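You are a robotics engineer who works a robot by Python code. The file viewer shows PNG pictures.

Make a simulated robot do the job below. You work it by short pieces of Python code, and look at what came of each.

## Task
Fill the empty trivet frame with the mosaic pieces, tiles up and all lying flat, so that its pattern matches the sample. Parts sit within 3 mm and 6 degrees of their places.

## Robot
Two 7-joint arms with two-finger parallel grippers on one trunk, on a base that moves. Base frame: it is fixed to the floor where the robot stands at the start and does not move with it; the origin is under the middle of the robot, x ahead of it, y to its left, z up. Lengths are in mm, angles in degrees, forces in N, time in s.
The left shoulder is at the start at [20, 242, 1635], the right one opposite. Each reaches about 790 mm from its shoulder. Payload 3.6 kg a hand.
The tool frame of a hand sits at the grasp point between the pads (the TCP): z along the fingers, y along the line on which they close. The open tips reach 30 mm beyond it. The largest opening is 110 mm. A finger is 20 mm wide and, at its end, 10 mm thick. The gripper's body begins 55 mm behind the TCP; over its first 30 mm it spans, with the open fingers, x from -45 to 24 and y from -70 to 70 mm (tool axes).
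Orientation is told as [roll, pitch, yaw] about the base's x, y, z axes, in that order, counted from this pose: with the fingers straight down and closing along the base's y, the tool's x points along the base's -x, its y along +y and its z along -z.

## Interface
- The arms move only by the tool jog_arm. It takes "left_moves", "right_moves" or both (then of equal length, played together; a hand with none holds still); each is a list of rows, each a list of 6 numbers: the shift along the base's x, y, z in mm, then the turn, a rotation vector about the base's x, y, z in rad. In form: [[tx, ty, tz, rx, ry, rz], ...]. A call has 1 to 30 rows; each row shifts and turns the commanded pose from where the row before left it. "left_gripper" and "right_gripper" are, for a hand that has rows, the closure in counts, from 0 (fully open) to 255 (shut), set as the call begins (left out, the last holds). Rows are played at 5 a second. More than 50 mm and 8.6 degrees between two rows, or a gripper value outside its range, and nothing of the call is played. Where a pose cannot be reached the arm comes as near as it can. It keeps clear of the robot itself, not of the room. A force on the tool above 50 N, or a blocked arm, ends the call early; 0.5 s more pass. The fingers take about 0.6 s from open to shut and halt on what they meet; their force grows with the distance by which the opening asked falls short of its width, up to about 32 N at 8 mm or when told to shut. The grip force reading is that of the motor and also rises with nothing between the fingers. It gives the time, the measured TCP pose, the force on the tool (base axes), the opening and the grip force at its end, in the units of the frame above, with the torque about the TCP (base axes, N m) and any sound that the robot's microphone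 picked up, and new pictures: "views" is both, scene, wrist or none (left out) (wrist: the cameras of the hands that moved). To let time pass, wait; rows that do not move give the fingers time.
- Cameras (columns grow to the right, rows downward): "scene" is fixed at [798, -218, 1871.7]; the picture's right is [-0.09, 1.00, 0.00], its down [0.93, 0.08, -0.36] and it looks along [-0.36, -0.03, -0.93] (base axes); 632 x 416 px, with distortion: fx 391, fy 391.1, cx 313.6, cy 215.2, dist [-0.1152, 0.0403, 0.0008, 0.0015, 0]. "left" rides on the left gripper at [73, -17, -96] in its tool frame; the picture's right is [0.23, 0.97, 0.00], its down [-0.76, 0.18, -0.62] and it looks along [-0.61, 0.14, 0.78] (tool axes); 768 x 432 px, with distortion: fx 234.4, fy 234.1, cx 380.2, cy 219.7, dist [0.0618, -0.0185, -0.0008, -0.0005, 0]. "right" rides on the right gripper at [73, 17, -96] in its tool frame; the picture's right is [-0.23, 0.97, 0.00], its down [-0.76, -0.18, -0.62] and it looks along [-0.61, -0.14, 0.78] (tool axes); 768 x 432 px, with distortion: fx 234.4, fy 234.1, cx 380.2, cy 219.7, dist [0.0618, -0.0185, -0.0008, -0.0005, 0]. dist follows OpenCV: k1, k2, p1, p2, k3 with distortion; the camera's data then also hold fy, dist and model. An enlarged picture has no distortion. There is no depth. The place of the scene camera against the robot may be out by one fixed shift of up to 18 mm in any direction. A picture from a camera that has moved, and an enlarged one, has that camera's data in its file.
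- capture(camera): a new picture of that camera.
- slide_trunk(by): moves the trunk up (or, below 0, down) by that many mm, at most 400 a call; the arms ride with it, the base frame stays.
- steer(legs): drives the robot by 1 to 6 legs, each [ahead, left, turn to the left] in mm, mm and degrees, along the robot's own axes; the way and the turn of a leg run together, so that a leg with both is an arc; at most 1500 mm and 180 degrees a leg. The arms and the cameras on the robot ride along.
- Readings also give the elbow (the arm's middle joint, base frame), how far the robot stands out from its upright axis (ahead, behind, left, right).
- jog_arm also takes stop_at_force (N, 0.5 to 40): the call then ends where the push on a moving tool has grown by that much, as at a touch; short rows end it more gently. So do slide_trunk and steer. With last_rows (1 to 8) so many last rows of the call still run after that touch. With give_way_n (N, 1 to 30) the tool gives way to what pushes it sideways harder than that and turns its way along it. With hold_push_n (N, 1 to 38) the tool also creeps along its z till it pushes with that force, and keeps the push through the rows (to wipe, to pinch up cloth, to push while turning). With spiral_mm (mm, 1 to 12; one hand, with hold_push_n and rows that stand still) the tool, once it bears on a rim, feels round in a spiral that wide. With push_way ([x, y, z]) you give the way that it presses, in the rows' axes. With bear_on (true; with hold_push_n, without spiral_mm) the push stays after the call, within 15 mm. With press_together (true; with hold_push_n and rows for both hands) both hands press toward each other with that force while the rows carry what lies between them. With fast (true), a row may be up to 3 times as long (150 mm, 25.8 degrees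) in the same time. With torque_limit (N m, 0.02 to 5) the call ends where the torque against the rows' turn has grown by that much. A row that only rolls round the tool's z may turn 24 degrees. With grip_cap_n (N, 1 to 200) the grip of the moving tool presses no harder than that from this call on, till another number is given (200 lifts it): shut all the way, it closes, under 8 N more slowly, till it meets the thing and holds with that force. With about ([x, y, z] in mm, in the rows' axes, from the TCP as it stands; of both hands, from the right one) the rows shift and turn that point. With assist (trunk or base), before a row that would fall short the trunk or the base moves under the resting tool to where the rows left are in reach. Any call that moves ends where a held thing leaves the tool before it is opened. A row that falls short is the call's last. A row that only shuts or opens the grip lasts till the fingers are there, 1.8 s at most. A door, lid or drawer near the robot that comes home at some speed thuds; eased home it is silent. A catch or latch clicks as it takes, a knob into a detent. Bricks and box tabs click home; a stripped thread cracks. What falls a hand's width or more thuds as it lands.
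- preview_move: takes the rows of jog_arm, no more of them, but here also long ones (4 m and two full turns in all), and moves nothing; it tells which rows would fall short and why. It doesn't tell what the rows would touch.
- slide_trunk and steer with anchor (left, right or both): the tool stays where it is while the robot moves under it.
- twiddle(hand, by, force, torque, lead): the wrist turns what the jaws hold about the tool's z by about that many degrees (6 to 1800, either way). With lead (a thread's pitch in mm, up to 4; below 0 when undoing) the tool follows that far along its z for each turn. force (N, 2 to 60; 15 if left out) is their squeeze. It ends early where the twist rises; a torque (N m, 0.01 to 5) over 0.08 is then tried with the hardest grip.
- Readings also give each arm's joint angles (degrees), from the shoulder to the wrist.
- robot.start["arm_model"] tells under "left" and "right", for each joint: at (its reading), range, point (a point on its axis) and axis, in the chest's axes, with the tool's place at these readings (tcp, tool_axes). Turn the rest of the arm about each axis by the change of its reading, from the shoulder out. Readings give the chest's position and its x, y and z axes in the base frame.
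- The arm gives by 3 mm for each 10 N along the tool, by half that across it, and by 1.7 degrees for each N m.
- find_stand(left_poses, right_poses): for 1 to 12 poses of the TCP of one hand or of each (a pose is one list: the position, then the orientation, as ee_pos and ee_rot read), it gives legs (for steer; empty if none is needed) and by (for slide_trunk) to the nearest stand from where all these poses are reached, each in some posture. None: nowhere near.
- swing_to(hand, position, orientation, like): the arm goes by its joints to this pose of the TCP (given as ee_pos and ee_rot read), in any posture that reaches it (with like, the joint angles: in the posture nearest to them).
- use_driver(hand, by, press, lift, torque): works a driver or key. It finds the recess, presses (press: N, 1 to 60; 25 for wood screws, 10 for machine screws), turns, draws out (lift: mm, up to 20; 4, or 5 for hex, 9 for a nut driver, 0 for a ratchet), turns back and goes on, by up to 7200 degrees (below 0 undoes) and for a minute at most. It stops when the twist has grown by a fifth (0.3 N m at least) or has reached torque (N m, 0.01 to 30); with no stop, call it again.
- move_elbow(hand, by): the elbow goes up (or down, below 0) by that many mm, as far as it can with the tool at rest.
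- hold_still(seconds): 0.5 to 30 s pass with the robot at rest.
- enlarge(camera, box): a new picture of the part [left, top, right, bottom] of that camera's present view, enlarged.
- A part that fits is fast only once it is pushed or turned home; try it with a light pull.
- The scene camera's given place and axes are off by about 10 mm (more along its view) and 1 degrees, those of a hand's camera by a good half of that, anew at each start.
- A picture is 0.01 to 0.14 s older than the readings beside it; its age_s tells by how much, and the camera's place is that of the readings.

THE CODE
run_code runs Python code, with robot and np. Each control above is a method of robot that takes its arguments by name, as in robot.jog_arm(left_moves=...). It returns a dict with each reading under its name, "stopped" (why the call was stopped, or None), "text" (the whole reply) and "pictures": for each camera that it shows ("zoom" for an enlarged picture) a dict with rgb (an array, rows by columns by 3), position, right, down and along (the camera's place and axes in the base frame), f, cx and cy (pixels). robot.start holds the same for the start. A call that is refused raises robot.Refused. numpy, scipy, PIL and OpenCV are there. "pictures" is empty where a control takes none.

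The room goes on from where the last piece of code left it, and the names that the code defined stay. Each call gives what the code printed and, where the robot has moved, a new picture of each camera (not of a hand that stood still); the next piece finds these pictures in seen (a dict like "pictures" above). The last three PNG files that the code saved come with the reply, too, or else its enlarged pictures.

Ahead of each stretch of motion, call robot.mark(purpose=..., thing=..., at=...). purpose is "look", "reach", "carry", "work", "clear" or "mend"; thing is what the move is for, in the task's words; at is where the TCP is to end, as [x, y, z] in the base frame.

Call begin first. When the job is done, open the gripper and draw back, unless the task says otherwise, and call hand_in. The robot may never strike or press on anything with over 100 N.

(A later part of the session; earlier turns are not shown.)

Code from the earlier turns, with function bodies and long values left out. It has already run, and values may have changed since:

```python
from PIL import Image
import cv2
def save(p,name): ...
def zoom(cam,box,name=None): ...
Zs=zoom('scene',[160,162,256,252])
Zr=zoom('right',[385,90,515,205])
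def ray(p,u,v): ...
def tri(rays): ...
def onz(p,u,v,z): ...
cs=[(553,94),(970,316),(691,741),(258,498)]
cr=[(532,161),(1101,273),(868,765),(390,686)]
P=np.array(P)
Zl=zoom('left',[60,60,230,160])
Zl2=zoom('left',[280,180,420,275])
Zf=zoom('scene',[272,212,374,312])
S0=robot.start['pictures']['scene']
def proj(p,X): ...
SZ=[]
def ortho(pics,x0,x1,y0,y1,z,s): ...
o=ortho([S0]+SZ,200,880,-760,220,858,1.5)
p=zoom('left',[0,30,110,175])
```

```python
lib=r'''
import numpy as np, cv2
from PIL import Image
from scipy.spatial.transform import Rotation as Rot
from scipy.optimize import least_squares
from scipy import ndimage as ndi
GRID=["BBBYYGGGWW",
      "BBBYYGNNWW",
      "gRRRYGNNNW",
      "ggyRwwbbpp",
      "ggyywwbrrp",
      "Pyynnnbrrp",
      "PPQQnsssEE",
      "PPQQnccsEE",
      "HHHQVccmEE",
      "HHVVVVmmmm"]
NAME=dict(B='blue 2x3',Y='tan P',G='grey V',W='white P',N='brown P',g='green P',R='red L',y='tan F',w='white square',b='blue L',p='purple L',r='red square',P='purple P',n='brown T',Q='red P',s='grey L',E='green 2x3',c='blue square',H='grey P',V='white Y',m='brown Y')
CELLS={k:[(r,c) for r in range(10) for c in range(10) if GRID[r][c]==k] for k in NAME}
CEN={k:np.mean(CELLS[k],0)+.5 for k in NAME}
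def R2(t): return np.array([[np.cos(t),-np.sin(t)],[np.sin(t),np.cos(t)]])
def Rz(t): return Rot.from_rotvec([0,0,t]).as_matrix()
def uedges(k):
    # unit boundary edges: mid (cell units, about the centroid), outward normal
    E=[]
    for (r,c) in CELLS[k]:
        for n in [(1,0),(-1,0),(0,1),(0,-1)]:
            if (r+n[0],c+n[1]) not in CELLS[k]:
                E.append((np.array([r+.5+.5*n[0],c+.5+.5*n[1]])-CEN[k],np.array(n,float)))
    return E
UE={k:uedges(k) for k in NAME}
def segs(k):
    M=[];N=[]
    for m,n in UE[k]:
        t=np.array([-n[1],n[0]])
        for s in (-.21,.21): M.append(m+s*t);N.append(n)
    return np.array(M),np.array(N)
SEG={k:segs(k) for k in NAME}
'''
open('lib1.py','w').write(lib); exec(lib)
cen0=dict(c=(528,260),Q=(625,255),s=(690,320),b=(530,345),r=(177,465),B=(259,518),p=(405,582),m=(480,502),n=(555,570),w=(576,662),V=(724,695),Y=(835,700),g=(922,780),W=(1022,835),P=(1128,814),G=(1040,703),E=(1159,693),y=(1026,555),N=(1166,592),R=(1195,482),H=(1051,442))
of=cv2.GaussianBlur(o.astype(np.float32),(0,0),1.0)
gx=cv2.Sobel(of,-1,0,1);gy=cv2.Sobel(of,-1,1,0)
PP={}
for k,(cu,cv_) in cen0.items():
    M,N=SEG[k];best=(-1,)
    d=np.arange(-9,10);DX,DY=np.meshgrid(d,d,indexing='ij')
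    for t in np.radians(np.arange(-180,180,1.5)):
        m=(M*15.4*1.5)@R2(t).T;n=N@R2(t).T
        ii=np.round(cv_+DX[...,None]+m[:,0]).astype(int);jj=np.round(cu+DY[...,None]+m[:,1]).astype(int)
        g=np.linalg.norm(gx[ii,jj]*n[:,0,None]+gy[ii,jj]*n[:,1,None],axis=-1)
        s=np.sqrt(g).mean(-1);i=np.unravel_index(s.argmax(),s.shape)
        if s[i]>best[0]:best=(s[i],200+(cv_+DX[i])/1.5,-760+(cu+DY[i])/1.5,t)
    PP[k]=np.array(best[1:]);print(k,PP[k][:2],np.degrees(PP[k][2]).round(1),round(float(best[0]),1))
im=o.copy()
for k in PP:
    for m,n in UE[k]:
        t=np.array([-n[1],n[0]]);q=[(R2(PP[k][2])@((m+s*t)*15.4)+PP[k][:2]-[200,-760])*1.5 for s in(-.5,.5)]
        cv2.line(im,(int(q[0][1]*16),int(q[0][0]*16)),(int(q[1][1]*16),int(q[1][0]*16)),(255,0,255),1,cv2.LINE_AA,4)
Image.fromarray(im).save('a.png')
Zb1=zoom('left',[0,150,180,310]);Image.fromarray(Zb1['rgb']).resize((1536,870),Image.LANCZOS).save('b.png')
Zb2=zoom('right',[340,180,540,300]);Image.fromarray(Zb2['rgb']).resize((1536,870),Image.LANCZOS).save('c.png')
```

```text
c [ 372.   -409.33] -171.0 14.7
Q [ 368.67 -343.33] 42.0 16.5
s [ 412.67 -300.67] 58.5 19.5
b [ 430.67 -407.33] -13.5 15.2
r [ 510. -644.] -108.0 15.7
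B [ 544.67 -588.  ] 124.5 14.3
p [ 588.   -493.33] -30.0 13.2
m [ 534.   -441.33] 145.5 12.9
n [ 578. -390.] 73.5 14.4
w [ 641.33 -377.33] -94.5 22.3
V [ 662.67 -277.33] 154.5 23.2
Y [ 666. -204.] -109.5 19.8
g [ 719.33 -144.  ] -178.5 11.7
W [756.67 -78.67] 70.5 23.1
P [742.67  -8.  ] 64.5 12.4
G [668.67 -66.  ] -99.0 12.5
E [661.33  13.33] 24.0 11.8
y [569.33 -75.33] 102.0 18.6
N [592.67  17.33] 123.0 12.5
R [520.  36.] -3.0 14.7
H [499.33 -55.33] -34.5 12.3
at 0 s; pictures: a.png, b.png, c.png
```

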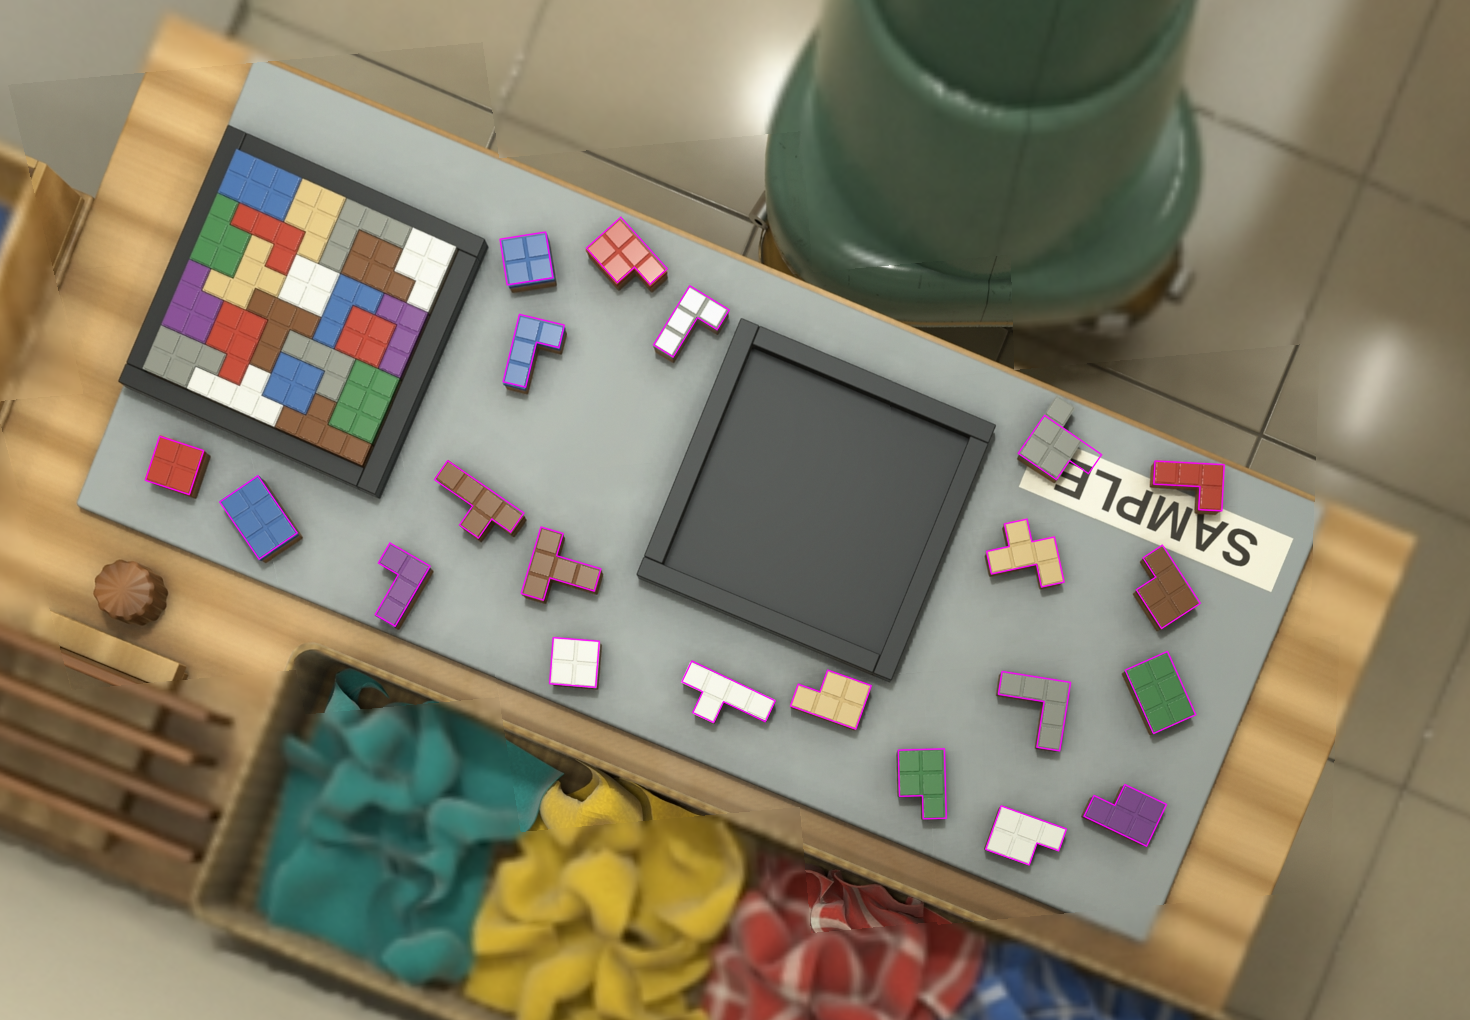

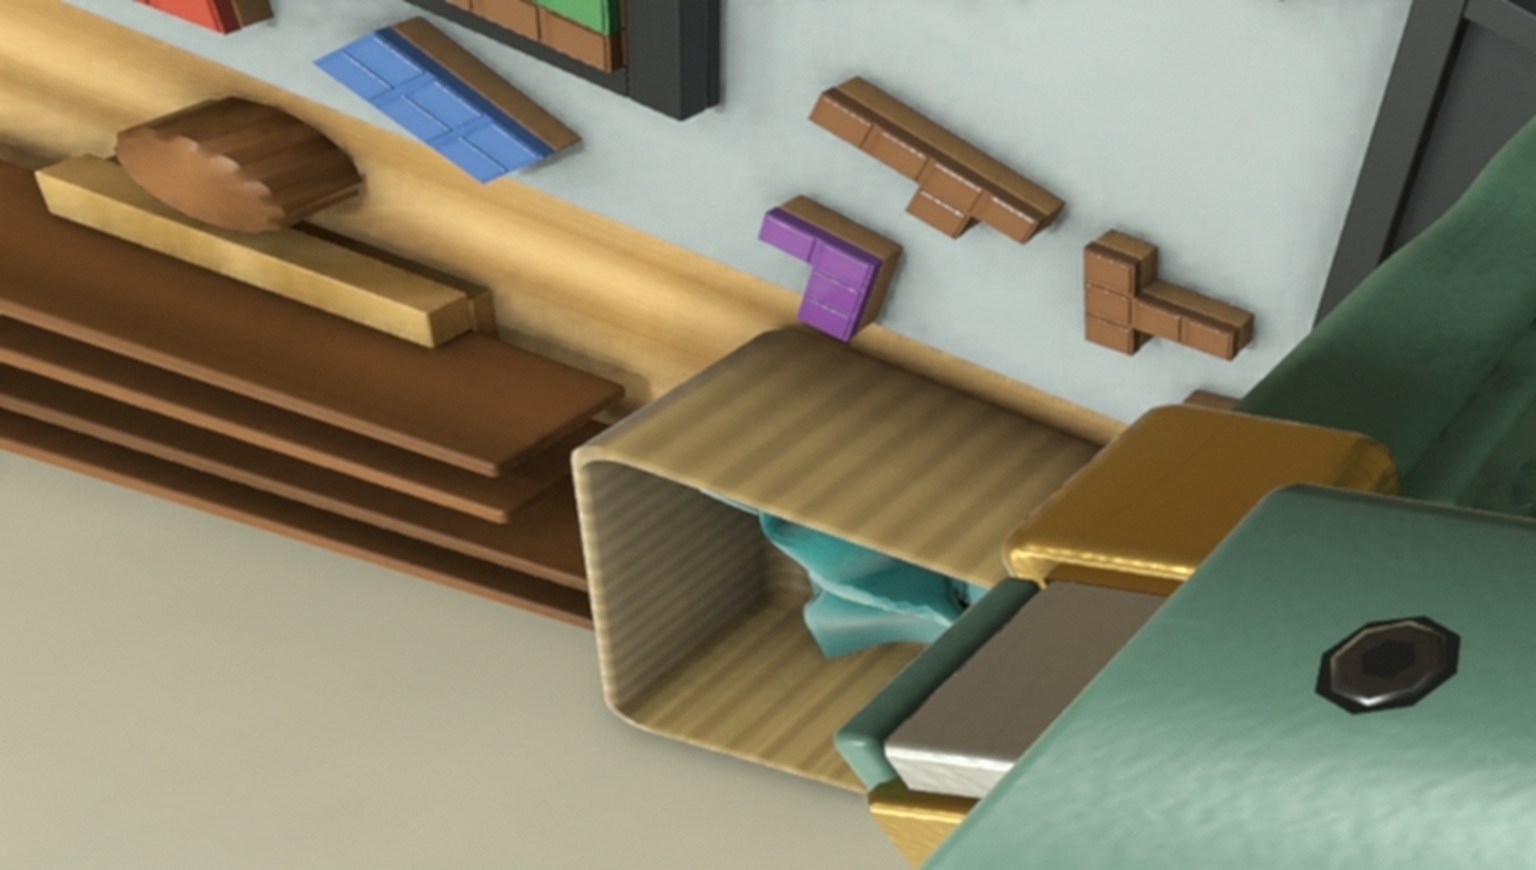

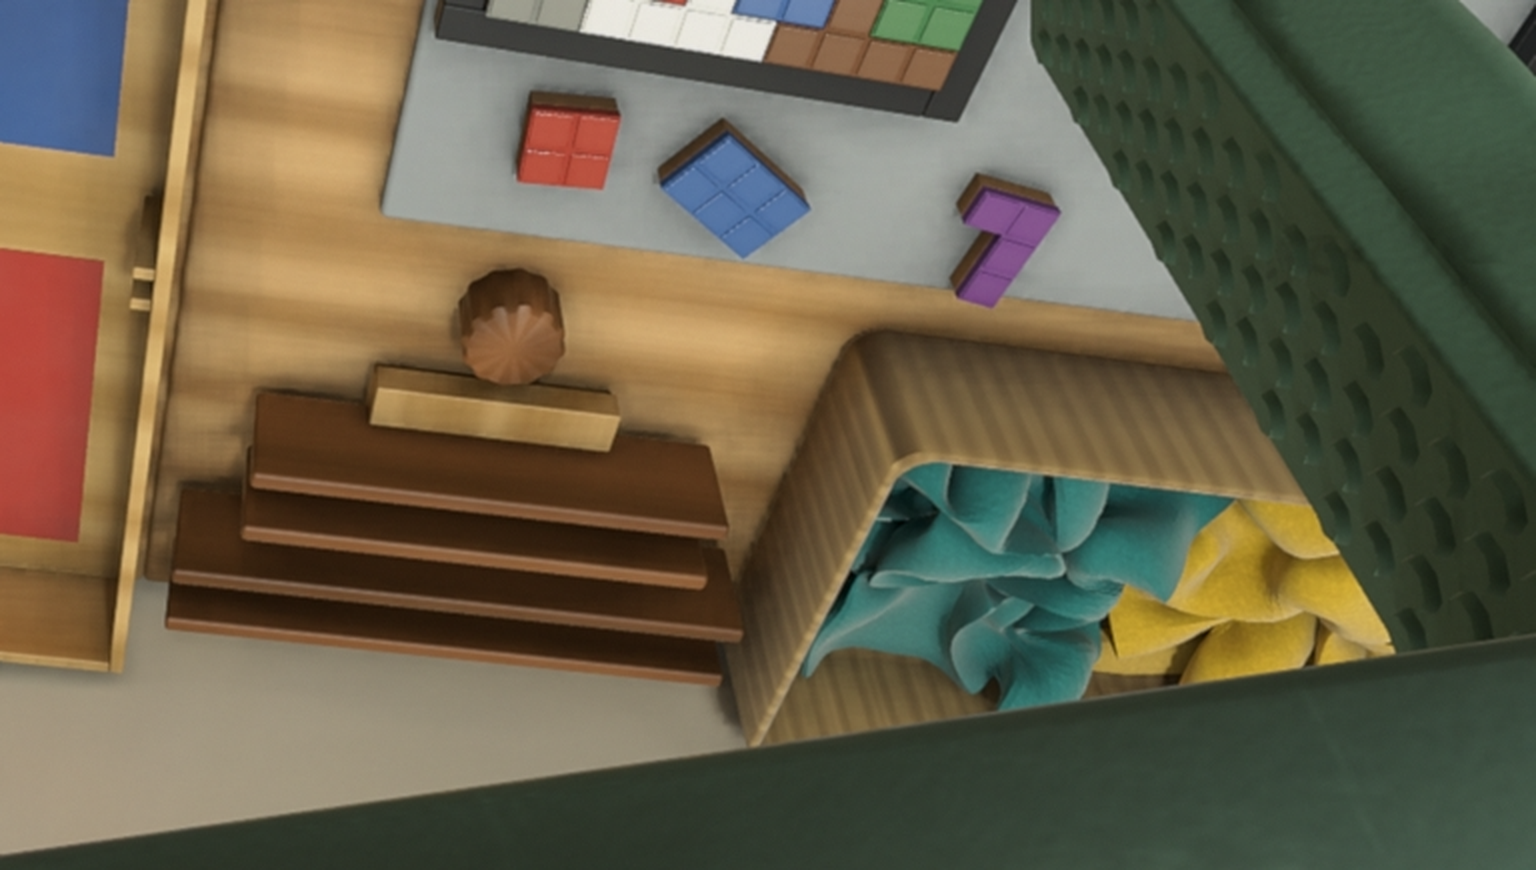

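```python
PP['H']=np.array([495.,-60,np.radians(55.5)])
for a,b in [((585,455),(905,460)),((790,328),(862,338)),((497,470),(724,533)),((432,330),(613,435))]:
    print(tri([ray(Zb1,a[0]/2,a[1]/2),ray(Zb2,b[0]/2,b[1]/2)]))
F1=zoom('left',[225,135,325,205]);F2=zoom('left',[440,180,540,250]);F3=zoom('right',[230,185,330,255]);F4=zoom('right',[450,140,550,210])
Image.fromarray(np.vstack([np.hstack([F1['rgb'],F2['rgb']]),np.hstack([F3['rgb'],F4['rgb']])])).save('a.png')
p=zoom('scene',[60,0,180,80]);q=zoom('scene',[380,60,500,140])
Image.fromarray(np.hstack([p['rgb'],q['rgb']])).save('b.png')
for h in('left','right'):print({k:v for k,v in robot.start['pictures'][h].items() if k!='rgb'})
print(F1['position'].tolist(),F1['right'].tolist(),F1['down'].tolist(),F1['along'].tolist())
```

```text
(array([ 645.93, -525.88,  872.35]), [np.float64(1.4250574039659785), np.float64(1.4250574039661905)])
(array([ 647.68, -524.72,  798.36]), [np.float64(2.664443070411542), np.float64(2.664443070411665)])
(array([ 689.88, -593.94,  852.34]), [np.float64(2.8509173566911556), np.float64(2.8509173566911805)])
(array([ 659.17, -630.41,  817.7 ]), [np.float64(3.0185778017187337), np.float64(3.0185778017188754)])
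{'position': array([ 212.6,   -8.5, 1208.7]), 'right': array([-0.23,  0.97,  0.  ]), 'down': array([0.76, 0.18, 0.62]), 'along': array([ 0.61,  0.14, -0.78]), 'f': 234.4, 'cx': 380.2, 'cy': 219.7, 'fy': 234.1, 'dist': array([ 0.06, -0.02, -0.  , -0.  ,  0.  ]), 'model': 'radial', 'age_s': 0.047}
{'position': array([ 165.1, -627.3, 1331.6]), 'right': array([0.23, 0.97, 0.  ]), 'down': array([ 0.76, -0.18,  0.62]), 'along': array([ 0.61, -0.14, -0.78]), 'f': 234.4, 'cx': 380.2, 'cy': 219.7, 'fy': 234.1, 'dist': array([ 0.06, -0.02, -0.  , -0.  ,  0.  ]), 'model': 'radial', 'age_s': 0.045}
[212.6, -8.5, 1208.7] [-0.2281, 0.9736, 0.0001] [0.7616, 0.1783, 0.6231] [0.6067, 0.1422, -0.7821]
at 0 s; pictures: a.png, b.png
```

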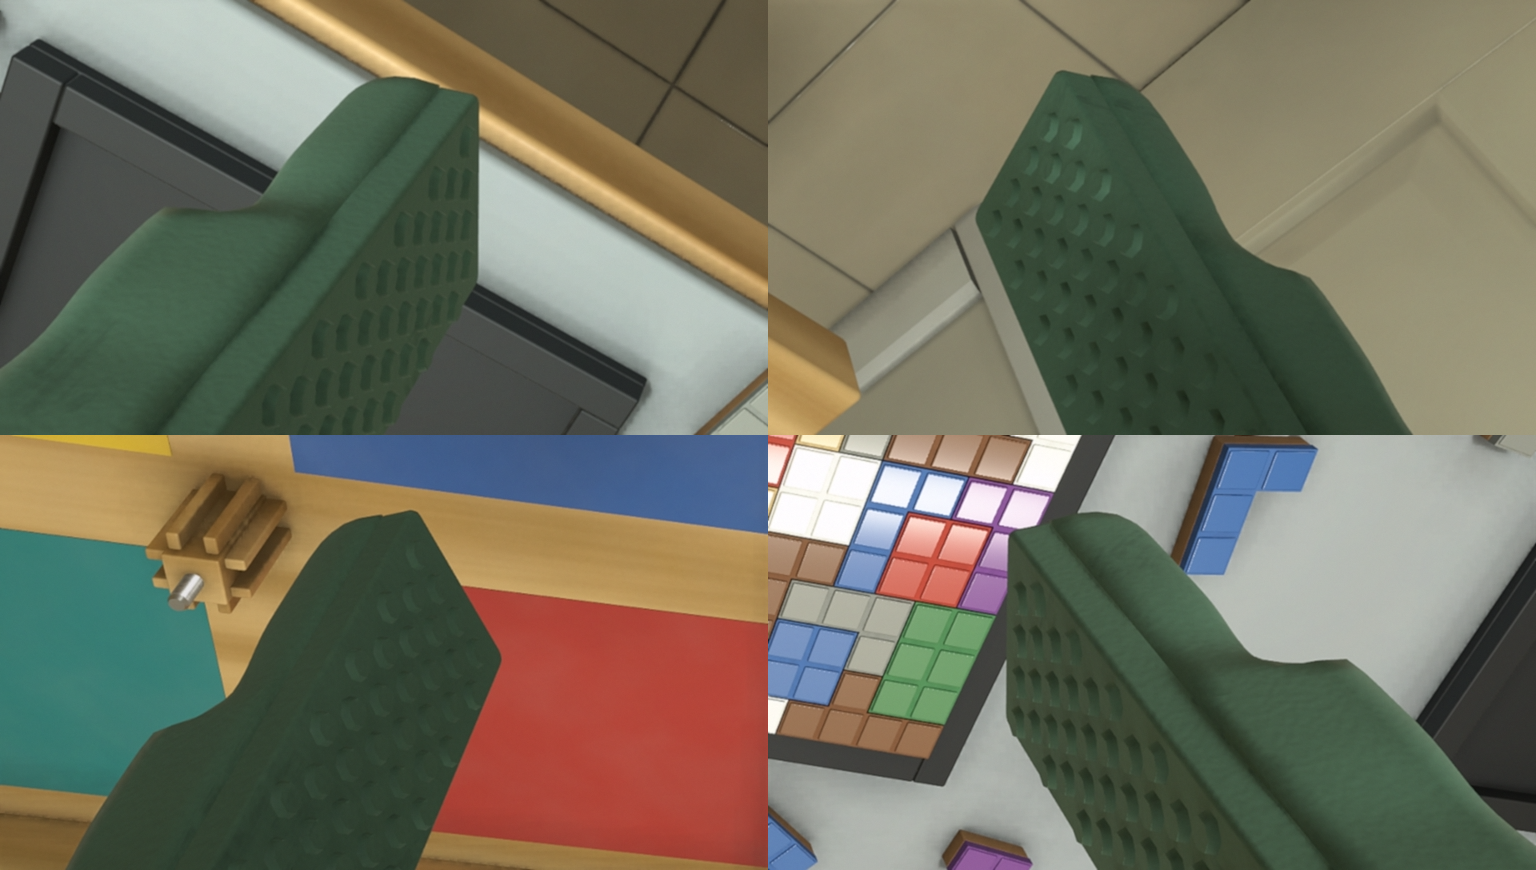

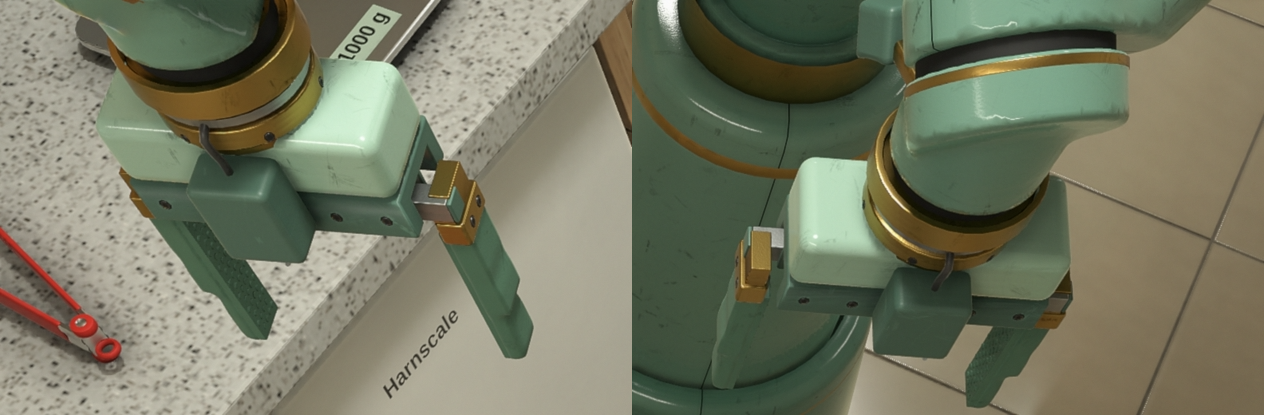

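```python
lib=r'''
def camR(p):
    R=np.stack([p['right'],p['down'],p['along']],1);U,_,Vt=np.linalg.svd(R);return U@Vt
T0=np.diag([-1.,1,-1])
def cpose(cam,R,t,cal):
    c=cal[cam];return R@Rot.from_rotvec(c[:3]).as_matrix(), t+R@c[3:]
def fix(p,cam,cal=None):
    R,t=cpose(cam,camR(p),np.array(p['position'],float),cal or CAL)
    q=dict(p);q.update(right=R[:,0],down=R[:,1],along=R[:,2],position=t);return q
'''
exec(lib)
MOUNT={}
Rl=camR(F1);MOUNT['left']=(T0.T@Rl,np.array([73.,-17.1,-96]))
Rr=Rl*np.array([[-1,1,1],[1,-1,-1],[-1,1,1]]);MOUNT['right']=(T0.T@Rr,np.array([73.,17.1,-96]))
print(Rr,camR(F3))
FT=[('left',F1,(1,-1),(478,94)),('left',F1,(-1,-1),(478,277)),('left',F2,(1,1),(291,69)),('left',F2,(-1,1),(207,213)),
('right',F3,(1,-1),(415,74)),('right',F3,(-1,-1),(502,224)),('right',F4,(1,1),(240,98)),('right',F4,(-1,1),(239,281))]
def pj(p,R,t,X):
    Xc=(np.atleast_2d(X)-t)@R;return p['f']*Xc[:,:2]/Xc[:,2:]+[p['cx'],p['cy']]
def so(u,v): return proj(SZ[0],[200+v/1.5,-760+u/1.5,858])[0]
h2=lambda u,v:(u/2-.25,v/1.986-.25)
h3=lambda u,v:(u/2-.25,v/2-.25)
PTS=[[('scene',Zs,(a[0]/2-.25,a[1]/2.005-.25)),('right',Zr,h2(*b))] for a,b in zip(cs,cr)]
PTS+=[[('scene',Zs,(1066/2,310/2.005)),('right',Zr,h2(1205,218)),('left',Zl,h2(205,164))],
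[('scene',Zs,(1164/2,305/2.005)),('right',Zr,h2(1333,174)),('left',Zl,h2(412,181))],
[('scene',Zs,(1167/2,397/2.005)),('right',Zr,h2(1337,284)),('left',Zl,h2(516,385))],
[('scene',Zs,(1027/2,598/2.005)),('right',Zr,h2(1186,541)),('left',Zl,h2(461,718))],
[('scene',Zf,(1141/2,615/2.005)),('left',Zl2,h2(623,561))],
[('scene',Zf,(985/2,588/2.005)),('left',Zl2,h2(422,509))],
[('scene',SZ[0],so(1224,464)),('left',Zl2,h2(1130,406))],
[('scene',SZ[0],so(1197,602)),('left',Zl2,h2(971,664))],
[('scene',SZ[0],so(260,559)),('left',Zb1,h3(486,183)),('right',Zb2,h3(744,258))],
[('scene',SZ[0],so(394,626)),('left',Zb1,h3(846,340)),('right',Zb2,h3(992,307))]]
def res(x):
    cal=dict(scene=x[0:6],left=x[6:12],right=x[12:18]);z=x[18];hw=x[19];r=[]
    for c,s in(('scene',1),('left',.55),('right',.55)): r+=list(cal[c][:3]/(.012*s))+list(cal[c][3:]/(8*s))
    for c,p,sg,uv in FT:
        R,t=cpose(c,*MOUNT[c],cal);r+=list((pj(p,R,t,[sg[0]*hw,sg[1]*54.9,30])[0]-uv)/2)
    for i,obs in enumerate(PTS):
        for c,p,uv in obs:
            R,t=cpose(c,camR(p),p['position'],cal);r+=list((pj(p,R,t,[x[21+2*i],x[22+2*i],z+(x[20] if i<4 else 0)])[0]-uv)/1.)
    return np.array(r)
x0=np.r_[np.zeros(18),810,10,4,np.concatenate([onz(o_[0][1],*o_[0][2],810)[:2] for o_ in PTS])]
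s=least_squares(res,x0);x=s.x
CAL=dict(scene=x[0:6],left=x[6:12],right=x[12:18])
for c in CAL:print(c,np.degrees(CAL[c][:3]),CAL[c][3:])
print(x[18:21]);print(s.fun)
P=x[21:29].reshape(4,2);print([np.linalg.norm(P[i]-P[(i+1)%4]) for i in range(4)])
```

```text
[[ 0.23  0.76  0.61]
 [ 0.97 -0.18 -0.14]
 [-0.    0.62 -0.78]] [[ 0.23  0.76  0.61]
 [ 0.97 -0.18 -0.14]
 [ 0.    0.62 -0.78]]
scene [-1.21  0.79  0.29] [ 4.45  1.15 10.86]
left [ 0.3  -0.13 -0.4 ] [-1.73  1.78  1.49]
right [-0.36 -0.39  0.45] [ 1.62 -4.15  6.29]
[819.     9.38   5.13]
[-1.75  1.15  0.42  0.56  0.14  1.36  0.8  -0.35 -1.05 -0.39  0.41  0.34 -0.94 -1.04  1.2   0.37 -0.94  1.43  0.24  0.44 -0.29  0.13 -0.44 -0.8   0.41  0.32
  0.17  0.94 -0.15 -1.01  0.11 -0.8  -0.12  0.69  0.08  0.19 -0.1  -0.11  0.19 -0.4  -0.05  0.34 -0.47 -0.07  0.49 -0.02  0.55  0.25 -0.59 -0.01 -0.45  0.64
  1.2   1.05 -0.19 -0.74  0.63  0.33  0.79 -0.51 -0.98  0.64 -0.29 -0.19 -0.57  0.19  0.58 -0.32 -0.17 -0.68 -2.17 -0.27  1.41 -0.19 -0.02 -0.11 -0.    0.11
  0.86 -1.   -0.76  1.01 -0.82  0.35  0.85 -0.14  0.45  0.34 -0.44 -0.73 -0.06 -0.14 -0.33  0.45  0.42 -0.05 -0.2   0.21 -0.28 -0.03  0.57 -0.35]
[np.float64(159.625181482076), np.float64(159.6804241421457), np.float64(160.45357234827085), np.float64(159.34706208163263)]
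at 0 s; pictures: none, as the robot has not moved
```

```python
import itertools
for dr,dc in itertools.product((1,-1),(1,-1)):
    pre={k:set() for k in NAME}
    for k in NAME:
        for r,c in CELLS[k]:
            for a,b in((r+dr,c),(r,c+dc)):
                if 0<=a<10 and 0<=b<10 and GRID[a][b]!=k: pre[k].add(GRID[a][b])
    done=[];lv=[]
    while True:
        n=[k for k in NAME if k not in done and pre[k]<=set(done)]
        if not n:break
        done+=n;lv.append(''.join(n))
    print('toward',dr,dc,len(done),lv,{k:''.join(v) for k,v in pre.items()})
Sc=fix(SZ[0],'scene')
def o2w(u,v,z=819): return onz(Sc,*so(u,v),z)
PP0=PP;PP={}
for k,p in PP0.items():
    f=lambda q:onz(Sc,*proj(SZ[0],[q[0],q[1],858])[0],819)[:2]
    a=f(p[:2]);b=f(p[:2]+10*np.array([np.cos(p[2]),np.sin(p[2])]));PP[k]=np.r_[a,np.arctan2(*(b-a)[::-1])]
Zfc=fix(Zf,'scene')
fo=np.array([onz(Zfc,u/2,v/2.005,822) for u,v in[(515,39),(1009,286),(763,793),(247,521)]]);fi=np.array([onz(Zfc,u/2,v/2.005,822) for u,v in[(533,90),(957,301),(743,737),(303,501)]])
print(fo,fi,[np.linalg.norm(q[i]-q[(i+1)%4]).round(1) for q in(fo,fi) for i in range(4)])
fc=fo.mean(0);d=fo[3]-fo[0]+fo[2]-fo[1];fth=np.arctan2(d[1],d[0]);print(fc,np.degrees(fth))
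uv=lambda X:R2(-fth)@np.array(X)[:2]
print('frame',uv(fc),'edge',uv(o2w(160,17,803)),uv(o2w(1415,537,803)),'basket',uv(o2w(310,648,890)),uv(o2w(1170,995,890)))
for k in PP:print(k,PP[k][:2],uv(PP[k]),np.degrees(PP[k][2]-fth).round(0))
for a,b in [((585,455),(905,460)),((790,328),(862,338)),((497,470),(724,533)),((432,330),(613,435)),((170,170),(514,341))]:
    X,e=tri([ray(fix(Zb1,'left'),a[0]/2,a[1]/2),ray(fix(Zb2,'right'),b[0]/2,b[1]/2)]);print(X,uv(X),e)
d=P[3]-P[0]+P[2]-P[1];print('sample',P.mean(0),np.degrees(np.arctan2(d[1],d[0])))
```

```text
toward 1 1 0 [] {'B': 'RgY', 'Y': 'RwG', 'G': 'WwN', 'W': 'pN', 'N': 'bWp', 'g': 'RPy', 'R': 'Ygwy', 'y': 'QnRPw', 'w': 'bn', 'b': 'spr', 'p': 'Er', 'r': 'spE', 'P': 'HQy', 'n': 'QcbsV', 'Q': 'HnV', 's': 'mEc', 'E': 'm', 'c': 'smV', 'H': 'VQ', 'V': 'mc', 'm': 'E'}
toward 1 -1 0 [] {'B': 'Rg', 'Y': 'RwB', 'G': 'wNY', 'W': 'pGN', 'N': 'bpG', 'g': 'Py', 'R': 'gy', 'y': 'gPQn', 'w': 'Rny', 'b': 'swnr', 'p': 'bEr', 'r': 'sbE', 'P': 'H', 'n': 'sVQy', 'Q': 'HPV', 's': 'mnc', 'E': 'sm', 'c': 'Vmn', 'H': 'V', 'V': 'HQ', 'm': 'Vc'}
toward -1 1 1 ['W'] {'B': 'Y', 'Y': 'G', 'G': 'WN', 'W': '', 'N': 'WG', 'g': 'RBy', 'R': 'wBY', 'y': 'Rwgn', 'w': 'bGY', 'b': 'pNr', 'p': 'WN', 'r': 'bp', 'P': 'gQy', 'n': 'cybsw', 'Q': 'Vny', 's': 'bEnr', 'E': 'pr', 'c': 'sm', 'H': 'VPQ', 'V': 'QnmcH', 'm': 'sEc'}
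toward -1 -1 1 ['B'] {'B': '', 'Y': 'RB', 'G': 'Y', 'W': 'GN', 'N': 'WG', 'g': 'RB', 'R': 'gByY', 'y': 'RgP', 'w': 'RGyY', 'b': 'wNn', 'p': 'bWNr', 'r': 'bp', 'P': 'gy', 'n': 'wQy', 'Q': 'HPny', 's': 'cbnr', 'E': 'spmr', 'c': 'snV', 'H': 'PQ', 'V': 'HQnc', 'm': 'sVEc'}
[[ 422.31 -245.45  822.  ]
 [ 495.72  -73.59  822.  ]
 [ 667.73 -146.1   822.  ]
 [ 595.05 -318.33  822.  ]] [[ 440.16 -237.79  822.  ]
 [ 502.33  -90.75  822.  ]
 [ 650.86 -153.45  822.  ]
 [ 587.05 -300.91  822.  ]] [np.float64(186.9), np.float64(186.7), np.float64(186.9), np.float64(187.5), np.float64(159.6), np.float64(161.2), np.float64(160.7), np.float64(159.9)]
[ 545.2  -195.87  822.  ] -22.867047566331408
frame [578.47  31.39] edge [ 442.07 -509.78] [438.57 425.13] basket [ 803.5  -224.28] [799.73 366.62]
c [ 380.28 -391.05] [ 502.35 -212.54] -149.0
Q [ 377.2  -323.97] [ 473.45 -151.93] 65.0
s [ 421.88 -281.06] [497.95 -95.03] 81.0
b [ 439.55 -389.81] [ 556.48 -188.36] 9.0
r [ 518.45 -631.02] [ 722.92 -379.96] -86.0
B [ 553.91 -574.92] [ 733.79 -314.49] 147.0
p [ 598.55 -479.49] [ 737.83 -209.21] -8.0
m [ 544.05 -425.8 ] [ 666.76 -180.92] 168.0
n [ 589.12 -374.12] [ 688.2  -115.79] 96.0
w [ 653.74 -362.02] [743.04 -79.53] -72.0
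V [ 676.33 -260.02] [724.22  23.23] 177.0
Y [ 680.34 -184.88] [698.72  94.03] -87.0
g [ 735.52 -123.71] [725.79 171.84] -156.0
W [774.49 -56.7 ] [735.65 248.72] 93.0
P [760.75  16.32] [694.62 310.66] 87.0
G [684.22 -43.04] [647.17 226.22] -77.0
E [677.36  38.77] [609.06 298.94] 47.0
y [582.5  -51.97] [556.92 178.47] 124.0
N [607.02  43.25] [542.51 275.73] 145.0
R [532.88  62.82] [466.59 264.96] 20.0
H [506.8  -35.72] [480.85 164.03] 78.0
[ 650.08 -530.57  871.1 ] [ 805.17 -236.25] [np.float64(0.7517467227186081), np.float64(0.7517467227187578)]
[ 651.68 -529.71  797.32] [ 806.31 -234.84] [np.float64(1.0083755407791852), np.float64(1.0083755407791626)]
[ 694.1  -598.77  851.19] [ 872.23 -281.99] [np.float64(0.37579879261781357), np.float64(0.3757987926176558)]
[ 662.5  -634.9   817.41] [ 857.15 -327.56] [np.float64(0.5174316276044401), np.float64(0.5174316276043822)]
[ 595.62 -664.53  825.8 ] [ 807.04 -380.85] [np.float64(0.6303150225370174), np.float64(0.630315022536834)]
sample [ 414.31 -542.63] -24.185332264298953
at 0 s; pictures: none, as the robot has not moved
```

```python
import time
lib=r'''
GEO=dict(a=16.0,ins=0.2,zt=819.,t1=4.,H=12.,cin=0.,ho=93.5,hi=80.2,zr=822.,zf=813.)
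def pmodel(k):
    # columns: mid(2, cells) normal(2) kind
    M,N=SEG[k];return [dict(m=M,n=N,kind=kd) for kd in('top','mid','bot')]
def lpts(k,m,n,kind,G):
    """local 3D points; z relative to the object's top"""
    if k=='F':
        h=np.where(kind==0,G['ho'],G['hi']);z=np.where(kind==2,G['zf']-G['zr'],0.)
        return np.c_[m+n*h[:,None],z]
    ins=G['ins']+np.where(kind==2,G['cin'],0.);z=-np.choose(kind,[0,G['t1'],G['H']])
    return np.c_[m*G['a']-n*ins[:,None],z]
def model(k,kinds=(0,1,2)):
    if k=='F':
        M=[];N=[];K=[]
        for n in [(1,0),(-1,0),(0,1),(0,-1)]:
            for s in np.arange(-72,73,8.):
                for kd in kinds: M.append((-n[1]*s,n[0]*s));N.append(n);K.append(kd)
        return np.array(M),np.array(N,float),np.array(K)
    M,N=SEG[k];return np.tile(M,(len(kinds),1)),np.tile(N,(len(kinds),1)),np.repeat(kinds,len(M))
def pose_Rt(q):
    q=np.asarray(q,float)   # x,y,yaw,z[,rx,ry]
    R=Rz(q[2])
    if len(q)>4:R=Rot.from_rotvec([q[4],q[5],0]).as_matrix()@R
    return R,np.array([q[0],q[1],q[3]])
def incell(k,L,mar):
    c=(np.array(CELLS[k])+.5-CEN[k])*GEO['a']
    return (np.abs(L[:,None,:2]-c[None]).max(-1)<GEO['a']/2+mar).any(1)
class View:
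    def __init__(s,cam,width=None,base=None):
        s.cam=cam;s.base=base or robot.capture(camera=cam)['pictures'][cam];s.tiles=[];s.w=width
        s.R0=camR(s.base);s.t0=np.array(s.base['position'],float)
        if cam!='scene':
            s.Rt=s.R0@MOUNT[cam][0].T;s.tcp=s.t0-s.Rt@MOUNT[cam][1]
    def Rt_(s,cal=None): return cpose(s.cam,s.R0,s.t0,cal or CAL)
    def nrm(s,X,cal=None):
        R,t=s.Rt_(cal);Xc=(np.atleast_2d(X)-t)@R;return Xc[:,:2]/np.maximum(Xc[:,2:],1e-3)
    def pix(s,xy):
        return proj(s.base,s.t0+np.c_[xy,np.ones(len(xy))]@s.R0.T)
    def onz(s,xy,z):
        R,t=s.Rt_();d=R@np.r_[xy,1];return t+d*(z-t[2])/d[2]
    def free(s,X):
        xy=s.nrm(X);uv=s.pix(np.clip(xy,-1.7,1.7));h,w=s.base['rgb'].shape[:2]
        ok=(uv[:,0]>4)&(uv[:,0]<w-4)&(uv[:,1]>4)&(uv[:,1]<h-4)&(np.abs(xy).max(1)<1.6)
        if s.cam=='scene':return ok
        hw=s.w/2;H=[]
        for sg in(1,-1):
            H.append([(x*a,sg*(hw+d),z) for x in(1,-1) for a,d,z in[(6,-.7,30.7),(6,9,30.7),(9,-.7,5),(9,11,5)]])
            H.append([(x*a,sg*(hw+d),z) for x in(1,-1) for a,d,z in[(9,-.7,7),(9,16,7),(13,-.7,-55),(13,22,-55)]])
        H.append([(x,y,z) for x in(-45,24) for y in(-70,70) for z in(-56,-85)])
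        for hh in H:
            q=s.nrm(np.array(hh)@s.Rt.T+s.tcp).astype(np.float32);hull=cv2.convexHull(q*1000)
            ok&=np.array([cv2.pointPolygonTest(hull,(float(a*1000),float(b*1000)),False)<0 for a,b in xy])
        return ok
    def tile_for(s,xy,mar):
        best=None
        for p in s.tiles:
            h,w=p['rgb'].shape[:2];u=p['f']*xy[0]+p['cx'];v=p['f']*xy[1]+p['cy']
            d=min(u,w-1-u,v,h-1-v)/p['f']
            if d>mar and(best is None or (round(p['f']/300),d)>best[0]):best=((round(p['f']/300),d),p)
        return best and best[1]
    def cover(s,X,mar_mm=7,zoomf=6):
        X=X[s.free(X)]
        if not len(X):return
        R,t=s.Rt_();xy=s.nrm(X);dep=((X-t)@R)[:,2];mar=mar_mm/dep*np.sqrt(1+(xy**2).sum(1))
        h,w=s.base['rgb'].shape[:2];hs=np.array([w,h])/2/(s.base['f']*zoomf)
        todo=np.array([s.tile_for(a,m) is None for a,m in zip(xy,mar)])
        while todo.any():
            lo=xy-mar[:,None];hi=xy+mar[:,None]
            y0=lo[todo,1].min();b=todo&(hi[:,1]<=y0+2*hs[1]*.96)
            if not b.any():break
            x0=lo[b,0].min();b&=(hi[:,0]<=x0+2*hs[0]*.96)
            c=(lo[b].min(0)+hi[b].max(0))/2
            uv=s.pix(np.array([c-hs*[1,0],c+hs*[1,0],c-hs*[0,1],c+hs*[0,1]]))
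            box=np.array([uv[0,0],uv[2,1],uv[1,0],uv[3,1]])
            box[[0,2]]+=max(0,-box[0])-max(0,box[2]-w);box[[1,3]]+=max(0,-box[1])-max(0,box[3]-h)
            s.tiles.append(zoom(s.cam,[int(round(v)) for v in box]));todo&=~b
def hidden(X,t,k,q,mar,self_=False):
    R,o=pose_Rt(q);L=(X-o)@R;c=(t-o)@R;hid=np.zeros(len(X),bool)
    if k=='F':
        A=L+(c-L)*((0-L[:,2])/(c[2]-L[:,2]))[:,None];d=np.abs(A[:,:2]).max(1)
        return (L[:,2]<-.01)&(d>GEO['hi']-mar)&(d<GEO['ho']+mar)
    for z in ([0] if self_ else [0,-4,-8,-GEO['H']]):
        A=L+(c-L)*((z-L[:,2])/(c[2]-L[:,2]))[:,None]
        hid|=(L[:,2]<z-1.)&incell(k,A,mar)
    return hid
def profiles(V,k,q,rng,kinds=(0,1,2),occ=(),cover=True,zoomf=6,sel=None):
    m,n,kd=model(k,kinds);R,o=pose_Rt(q);X=lpts(k,m,n,kd,GEO)@R.T+o
    T=np.c_[-n[:,1],n[:,0],np.zeros(len(n))]@R.T;hl=2.6
    Rc,t=V.Rt_();ok=np.ones(len(X),bool)
    for e in(-hl,hl):
        Y=X+e*T;ok&=V.free(Y)&~hidden(Y,t,k,q,.5,True)
        for k2,q2 in occ: ok&=~hidden(Y,t,k2,q2,1.2)
    if sel is not None: ok&=sel(X,m,n,kd)
    if cover and ok.any():V.cover(X[ok],rng+3,zoomf)
    out=[]
    for i in np.where(ok)[0]:
        a,c,b=V.nrm([X[i]-hl*T[i],X[i],X[i]+hl*T[i]]);tn=(b-a)/np.linalg.norm(b-a);nn=np.array([tn[1],-tn[0]])
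        g=(V.nrm(X[i]+R@np.r_[n[i],0])[0]-c)@nn
        if g<0:nn=-nn;g=-g
        p=V.tile_for(c,0.5*np.linalg.norm(b-a))
        if p is None:continue
        f=p['f'];r=int(rng*g*f+5);d=np.arange(-r,r+.01,.5);L=np.linalg.norm(b-a)*f;ss=np.linspace(-L/2,L/2,int(min(max(L,5),40)))
        uv=f*c+[p['cx'],p['cy']]+d[None,:,None]*nn+ss[:,None,None]*tn
        if 'fl' not in p:p['fl']=None
        pr=cv2.remap(p['rgb'],uv[...,0].astype(np.float32),uv[...,1].astype(np.float32),cv2.INTER_LINEAR,borderMode=cv2.BORDER_REPLICATE).astype(float).mean(0)
        gr=np.linalg.norm(ndi.gaussian_filter1d(pr,1.6,axis=0,order=1),axis=1)*2
        out.append(dict(m=m[i],n=n[i],kd=kd[i],c=c,nn=nn,d=d/f,g=gr,pr=pr,sc=g,f=f,X=X[i]))
    return out
def offs(V,k,q,PR):
    R,o=pose_Rt(q);A=PR[0].get('_A')
    if A is None or A[5]!=len(PR):
        A=PR[0]['_A']=[np.array([p[x] for p in PR]) for x in('m','n','kd','c','nn')]+[len(PR)]
    return ((V.nrm(lpts(k,A[0],A[1],A[2],GEO)@R.T+o)-A[3])*A[4]).sum(1)
def peaks(p,d0,sig,thr):
    g=p['g'];i=np.where((g[1:-1]>g[:-2])&(g[1:-1]>=g[2:])&(g[1:-1]>thr))[0]+1
    if not len(i):return np.nan
    d=p['d'][i]+(p['d'][1]-p['d'][0])*.5*(g[i-1]-g[i+1])/(g[i-1]-2*g[i]+g[i+1])
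    s=g[i]*np.exp(-.5*((d-d0)/sig)**2);j=s.argmax()
    return d[j] if abs(d[j]-d0)<2.5*sig else np.nan
def fit(V,k,q,rng=3.,ang=3.,kinds=(0,1,2),use=(0,),occ=(),free=(0,1,2),zoomf=6,sel=None,cover=True,sig=.25,sg2=.25):
    q=np.array(q,float)
    for it in range(2):
        PR=profiles(V,k,q,rng*1.4+1.2 if it==0 else 2.,kinds,occ,cover and it==0,zoomf,sel)
        if len(PR)<6:return None
        if it==0 and rng>0:
            J=np.stack([(offs(V,k,q+np.eye(len(q))[j]*e,PR))/e for j,e in((0,.1),(1,.1),(2,.002))],1)
            g1=np.linspace(-rng,rng,int(min(41,2*rng/.12+1)));D=np.stack(np.meshgrid(g1,g1,np.radians(np.linspace(-ang,ang,17)),indexing='ij'),-1).reshape(-1,3)
            S=np.zeros(len(D))
            for p,j in zip(PR,J):S+=np.interp(D@j,p['d'],np.sqrt(p['g']))*(1 if p['kd']==0 or k=='F' else .6)
            q[:3]+=D[S.argmax()]
    sc=np.array([p['sc'] for p in PR]);kd=np.array([p['kd'] for p in PR]);free=list(free)
    for it in range(2):
        d0=offs(V,k,q,PR)
        d=np.array([peaks(p,a,max((sig if p['kd'] in use else sg2)*p['sc'],1.3/p['f']),1.5 if k=='F' else 3.) for p,a in zip(PR,d0)])
        ok=np.isfinite(d)&np.isin(kd,use)
        if ok.sum()<5:return None
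        def f(x):
            qq=q.copy();qq[free]=x;return np.r_[((offs(V,k,qq,PR)-d)/sc)[ok],(x-q[free])*.01]
        s=least_squares(f,q[free],loss='soft_l1',f_scale=.06,x_scale=np.array([1,1,.03,1,.03,.03])[free]);q[free]=s.x
    e=(d-offs(V,k,q,PR))/sc;g=np.isfinite(d)
    A=PR[0]['_A']
    return dict(V=V,k=k,q=q,n_=int(ok.sum()),rms=float(np.sqrt(np.mean(e[ok]**2))),e=e[g],m=A[0][g],n=A[1][g],kd=kd[g],xy=(A[3]+A[4]*d[:,None])[g],nn=A[4][g],sc=sc[g],f=np.array([p['f'] for p in PR])[g],PR=PR)
def canvas(V,lo,hi,f):
    W,H=((hi-lo)*f).astype(int);im=np.zeros((H,W,3),np.uint8)
    for p in sorted(V.tiles,key=lambda p:p['f']):
        s=f/p['f'];M=np.array([[s,0,-s*p['cx']-lo[0]*f],[0,s,-s*p['cy']-lo[1]*f]])
        cv2.warpAffine(p['rgb'],M,(int(W),int(H)),im,cv2.INTER_LINEAR,cv2.BORDER_TRANSPARENT)
    return im
def draw(fits,size=(500,400),pad=.03):
    V=fits[0]['V'];xy=np.vstack([r['xy'] for r in fits]);c=(xy.min(0)+xy.max(0))/2
    f=(np.array(size)/(np.ptp(xy,axis=0)*1.15+pad)).min();lo=c-np.array(size)/2/f
    im=canvas(V,lo,lo+(np.array(size)+.5)/f,f)
    for r in fits:
        for a,nn,e,sc,kd in zip(r['xy'],r['nn'],r['e'],r['sc'],r['kd']):
            b=a-nn*e*sc;t=np.array([nn[1],-nn[0]])*sc*1.2
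            cv2.line(im,tuple(int(v) for v in(b-t-lo)*f*16),tuple(int(v) for v in(b+t-lo)*f*16),[(255,0,255),(0,255,255),(255,255,0)][kd],1,cv2.LINE_AA,4)
            if abs(e)>.2:cv2.circle(im,tuple(int(v) for v in(a-lo)*f*16),24,(255,0,0),-1,cv2.LINE_AA,4)
    return im
def sheet(ims,nc,name):
    ims=list(ims)+[np.zeros_like(ims[0])]*(-len(ims)%nc)
    Image.fromarray(np.vstack([np.hstack(ims[i:i+nc]) for i in range(0,len(ims),nc)])).save(name)
'''
open('lib2.py','w').write(lib);exec(lib)
t0=time.time()
VS=View('scene');VS.tiles=list(SZ);VL0=View('left',109.8);VR0=View('right',109.8)
FITS=[];FQ=np.r_[fc[:2],fth]
for V,nm in((VS,'a.png'),(VL0,'b.png'),(VR0,'c.png')):
    ims=[]
    for k in PP:
        r=fit(V,k,np.r_[PP[k],GEO['zt']],rng=3)
        if r and r['n_']>=10:
            FITS.append(r);ims.append(draw([r],(300,240),.01));print(V.cam,k,r['q'][:2]-PP[k][:2],np.degrees(r['q'][2]-PP[k][2]).round(1),r['n_'],round(r['rms'],2))
            if V is VS:PP[k]=r['q'][:3]
    sheet(ims,5,nm);print(time.time()-t0,len(V.tiles))
```

```text
scene c [0.82 0.77] -0.2 16 0.33
scene Q [ 1.08 -0.36] -0.4 20 0.12
scene s [ 0.79 -0.33] 1.3 20 0.51
scene b [ 0.89 -0.01] -0.3 20 0.07
scene r [-0.23  0.2 ] -1.2 16 0.16
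scene B [0.27 0.16] -0.9 20 0.09
scene p [ 0.75 -0.1 ] -0.7 20 0.21
scene m [0.43 0.17] -1.5 24 0.21
scene n [0.48 0.31] 0.1 24 0.2
scene w [0.19 0.39] -0.6 16 0.09
scene V [ 0.12 -0.23] 1.3 24 0.06
scene Y [ 0.28 -0.19] 0.0 20 0.03
scene g [ 0.24 -0.67] -0.2 20 0.27
scene W [0.21 0.04] -0.4 20 0.08
scene P [ 0.1  -0.01] 0.2 20 0.06
scene G [ 0.14 -0.22] 0.6 24 0.16
scene E [ 0.28 -0.12] 0.3 20 0.08
scene y [-0.04 -0.11] 0.7 24 0.05
scene N [ 0.52 -0.32] 0.1 20 0.15
scene R [-0.03 -0.05] -0.9 20 0.26
scene H [-1.65  1.53] 2.4 20 0.43
5.053633213043213 12
left c [ 0.8  -0.15] 0.6 16 0.04
left Q [ 0.91 -0.18] 0.1 20 0.05
left s [-0.02 -0.28] -1.1 18 0.13
left b [ 0.68 -0.05] -0.0 20 0.04
left B [0.06 0.13] 0.1 20 0.11
left p [0.09 0.18] -0.1 20 0.1
left m [0.28 0.02] 0.1 24 0.08
left n [0.14 0.15] 0.1 11 0.04
left y [-0.41  0.01] 0.0 24 0.06
left N [-0.43 -0.32] -0.2 20 0.09
left R [-0.06 -0.08] 0.4 20 0.26
left H [-0.08 -0.04] -0.8 20 0.13
15.626429557800293 10
right c [0.37 0.22] 0.5 16 0.04
right Q [ 0.46 -0.03] -0.1 20 0.08
right s [-0.32 -0.35] -1.2 20 0.1
right b [0.39 0.2 ] -0.0 20 0.04
right r [0.04 0.35] -0.3 16 0.05
right B [-0.09  0.21] -0.1 20 0.05
right p [ 0.23 -0.07] -0.1 20 0.05
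right P [ 0.02 -1.05] -0.1 20 0.51
right G [-0.13 -0.97] -0.2 24 0.08
right E [-0.04 -1.26] -0.0 20 0.08
right y [-0.09 -0.77] -0.1 24 0.07
right N [ 0.1 -1.2] -0.2 20 0.1
right R [ 0.15 -1.14] -0.2 20 0.11
right H [-0.21 -1.14] -0.7 20 0.25
24.746837615966797 9
at 0 s; pictures: a.png, b.png, c.png
```

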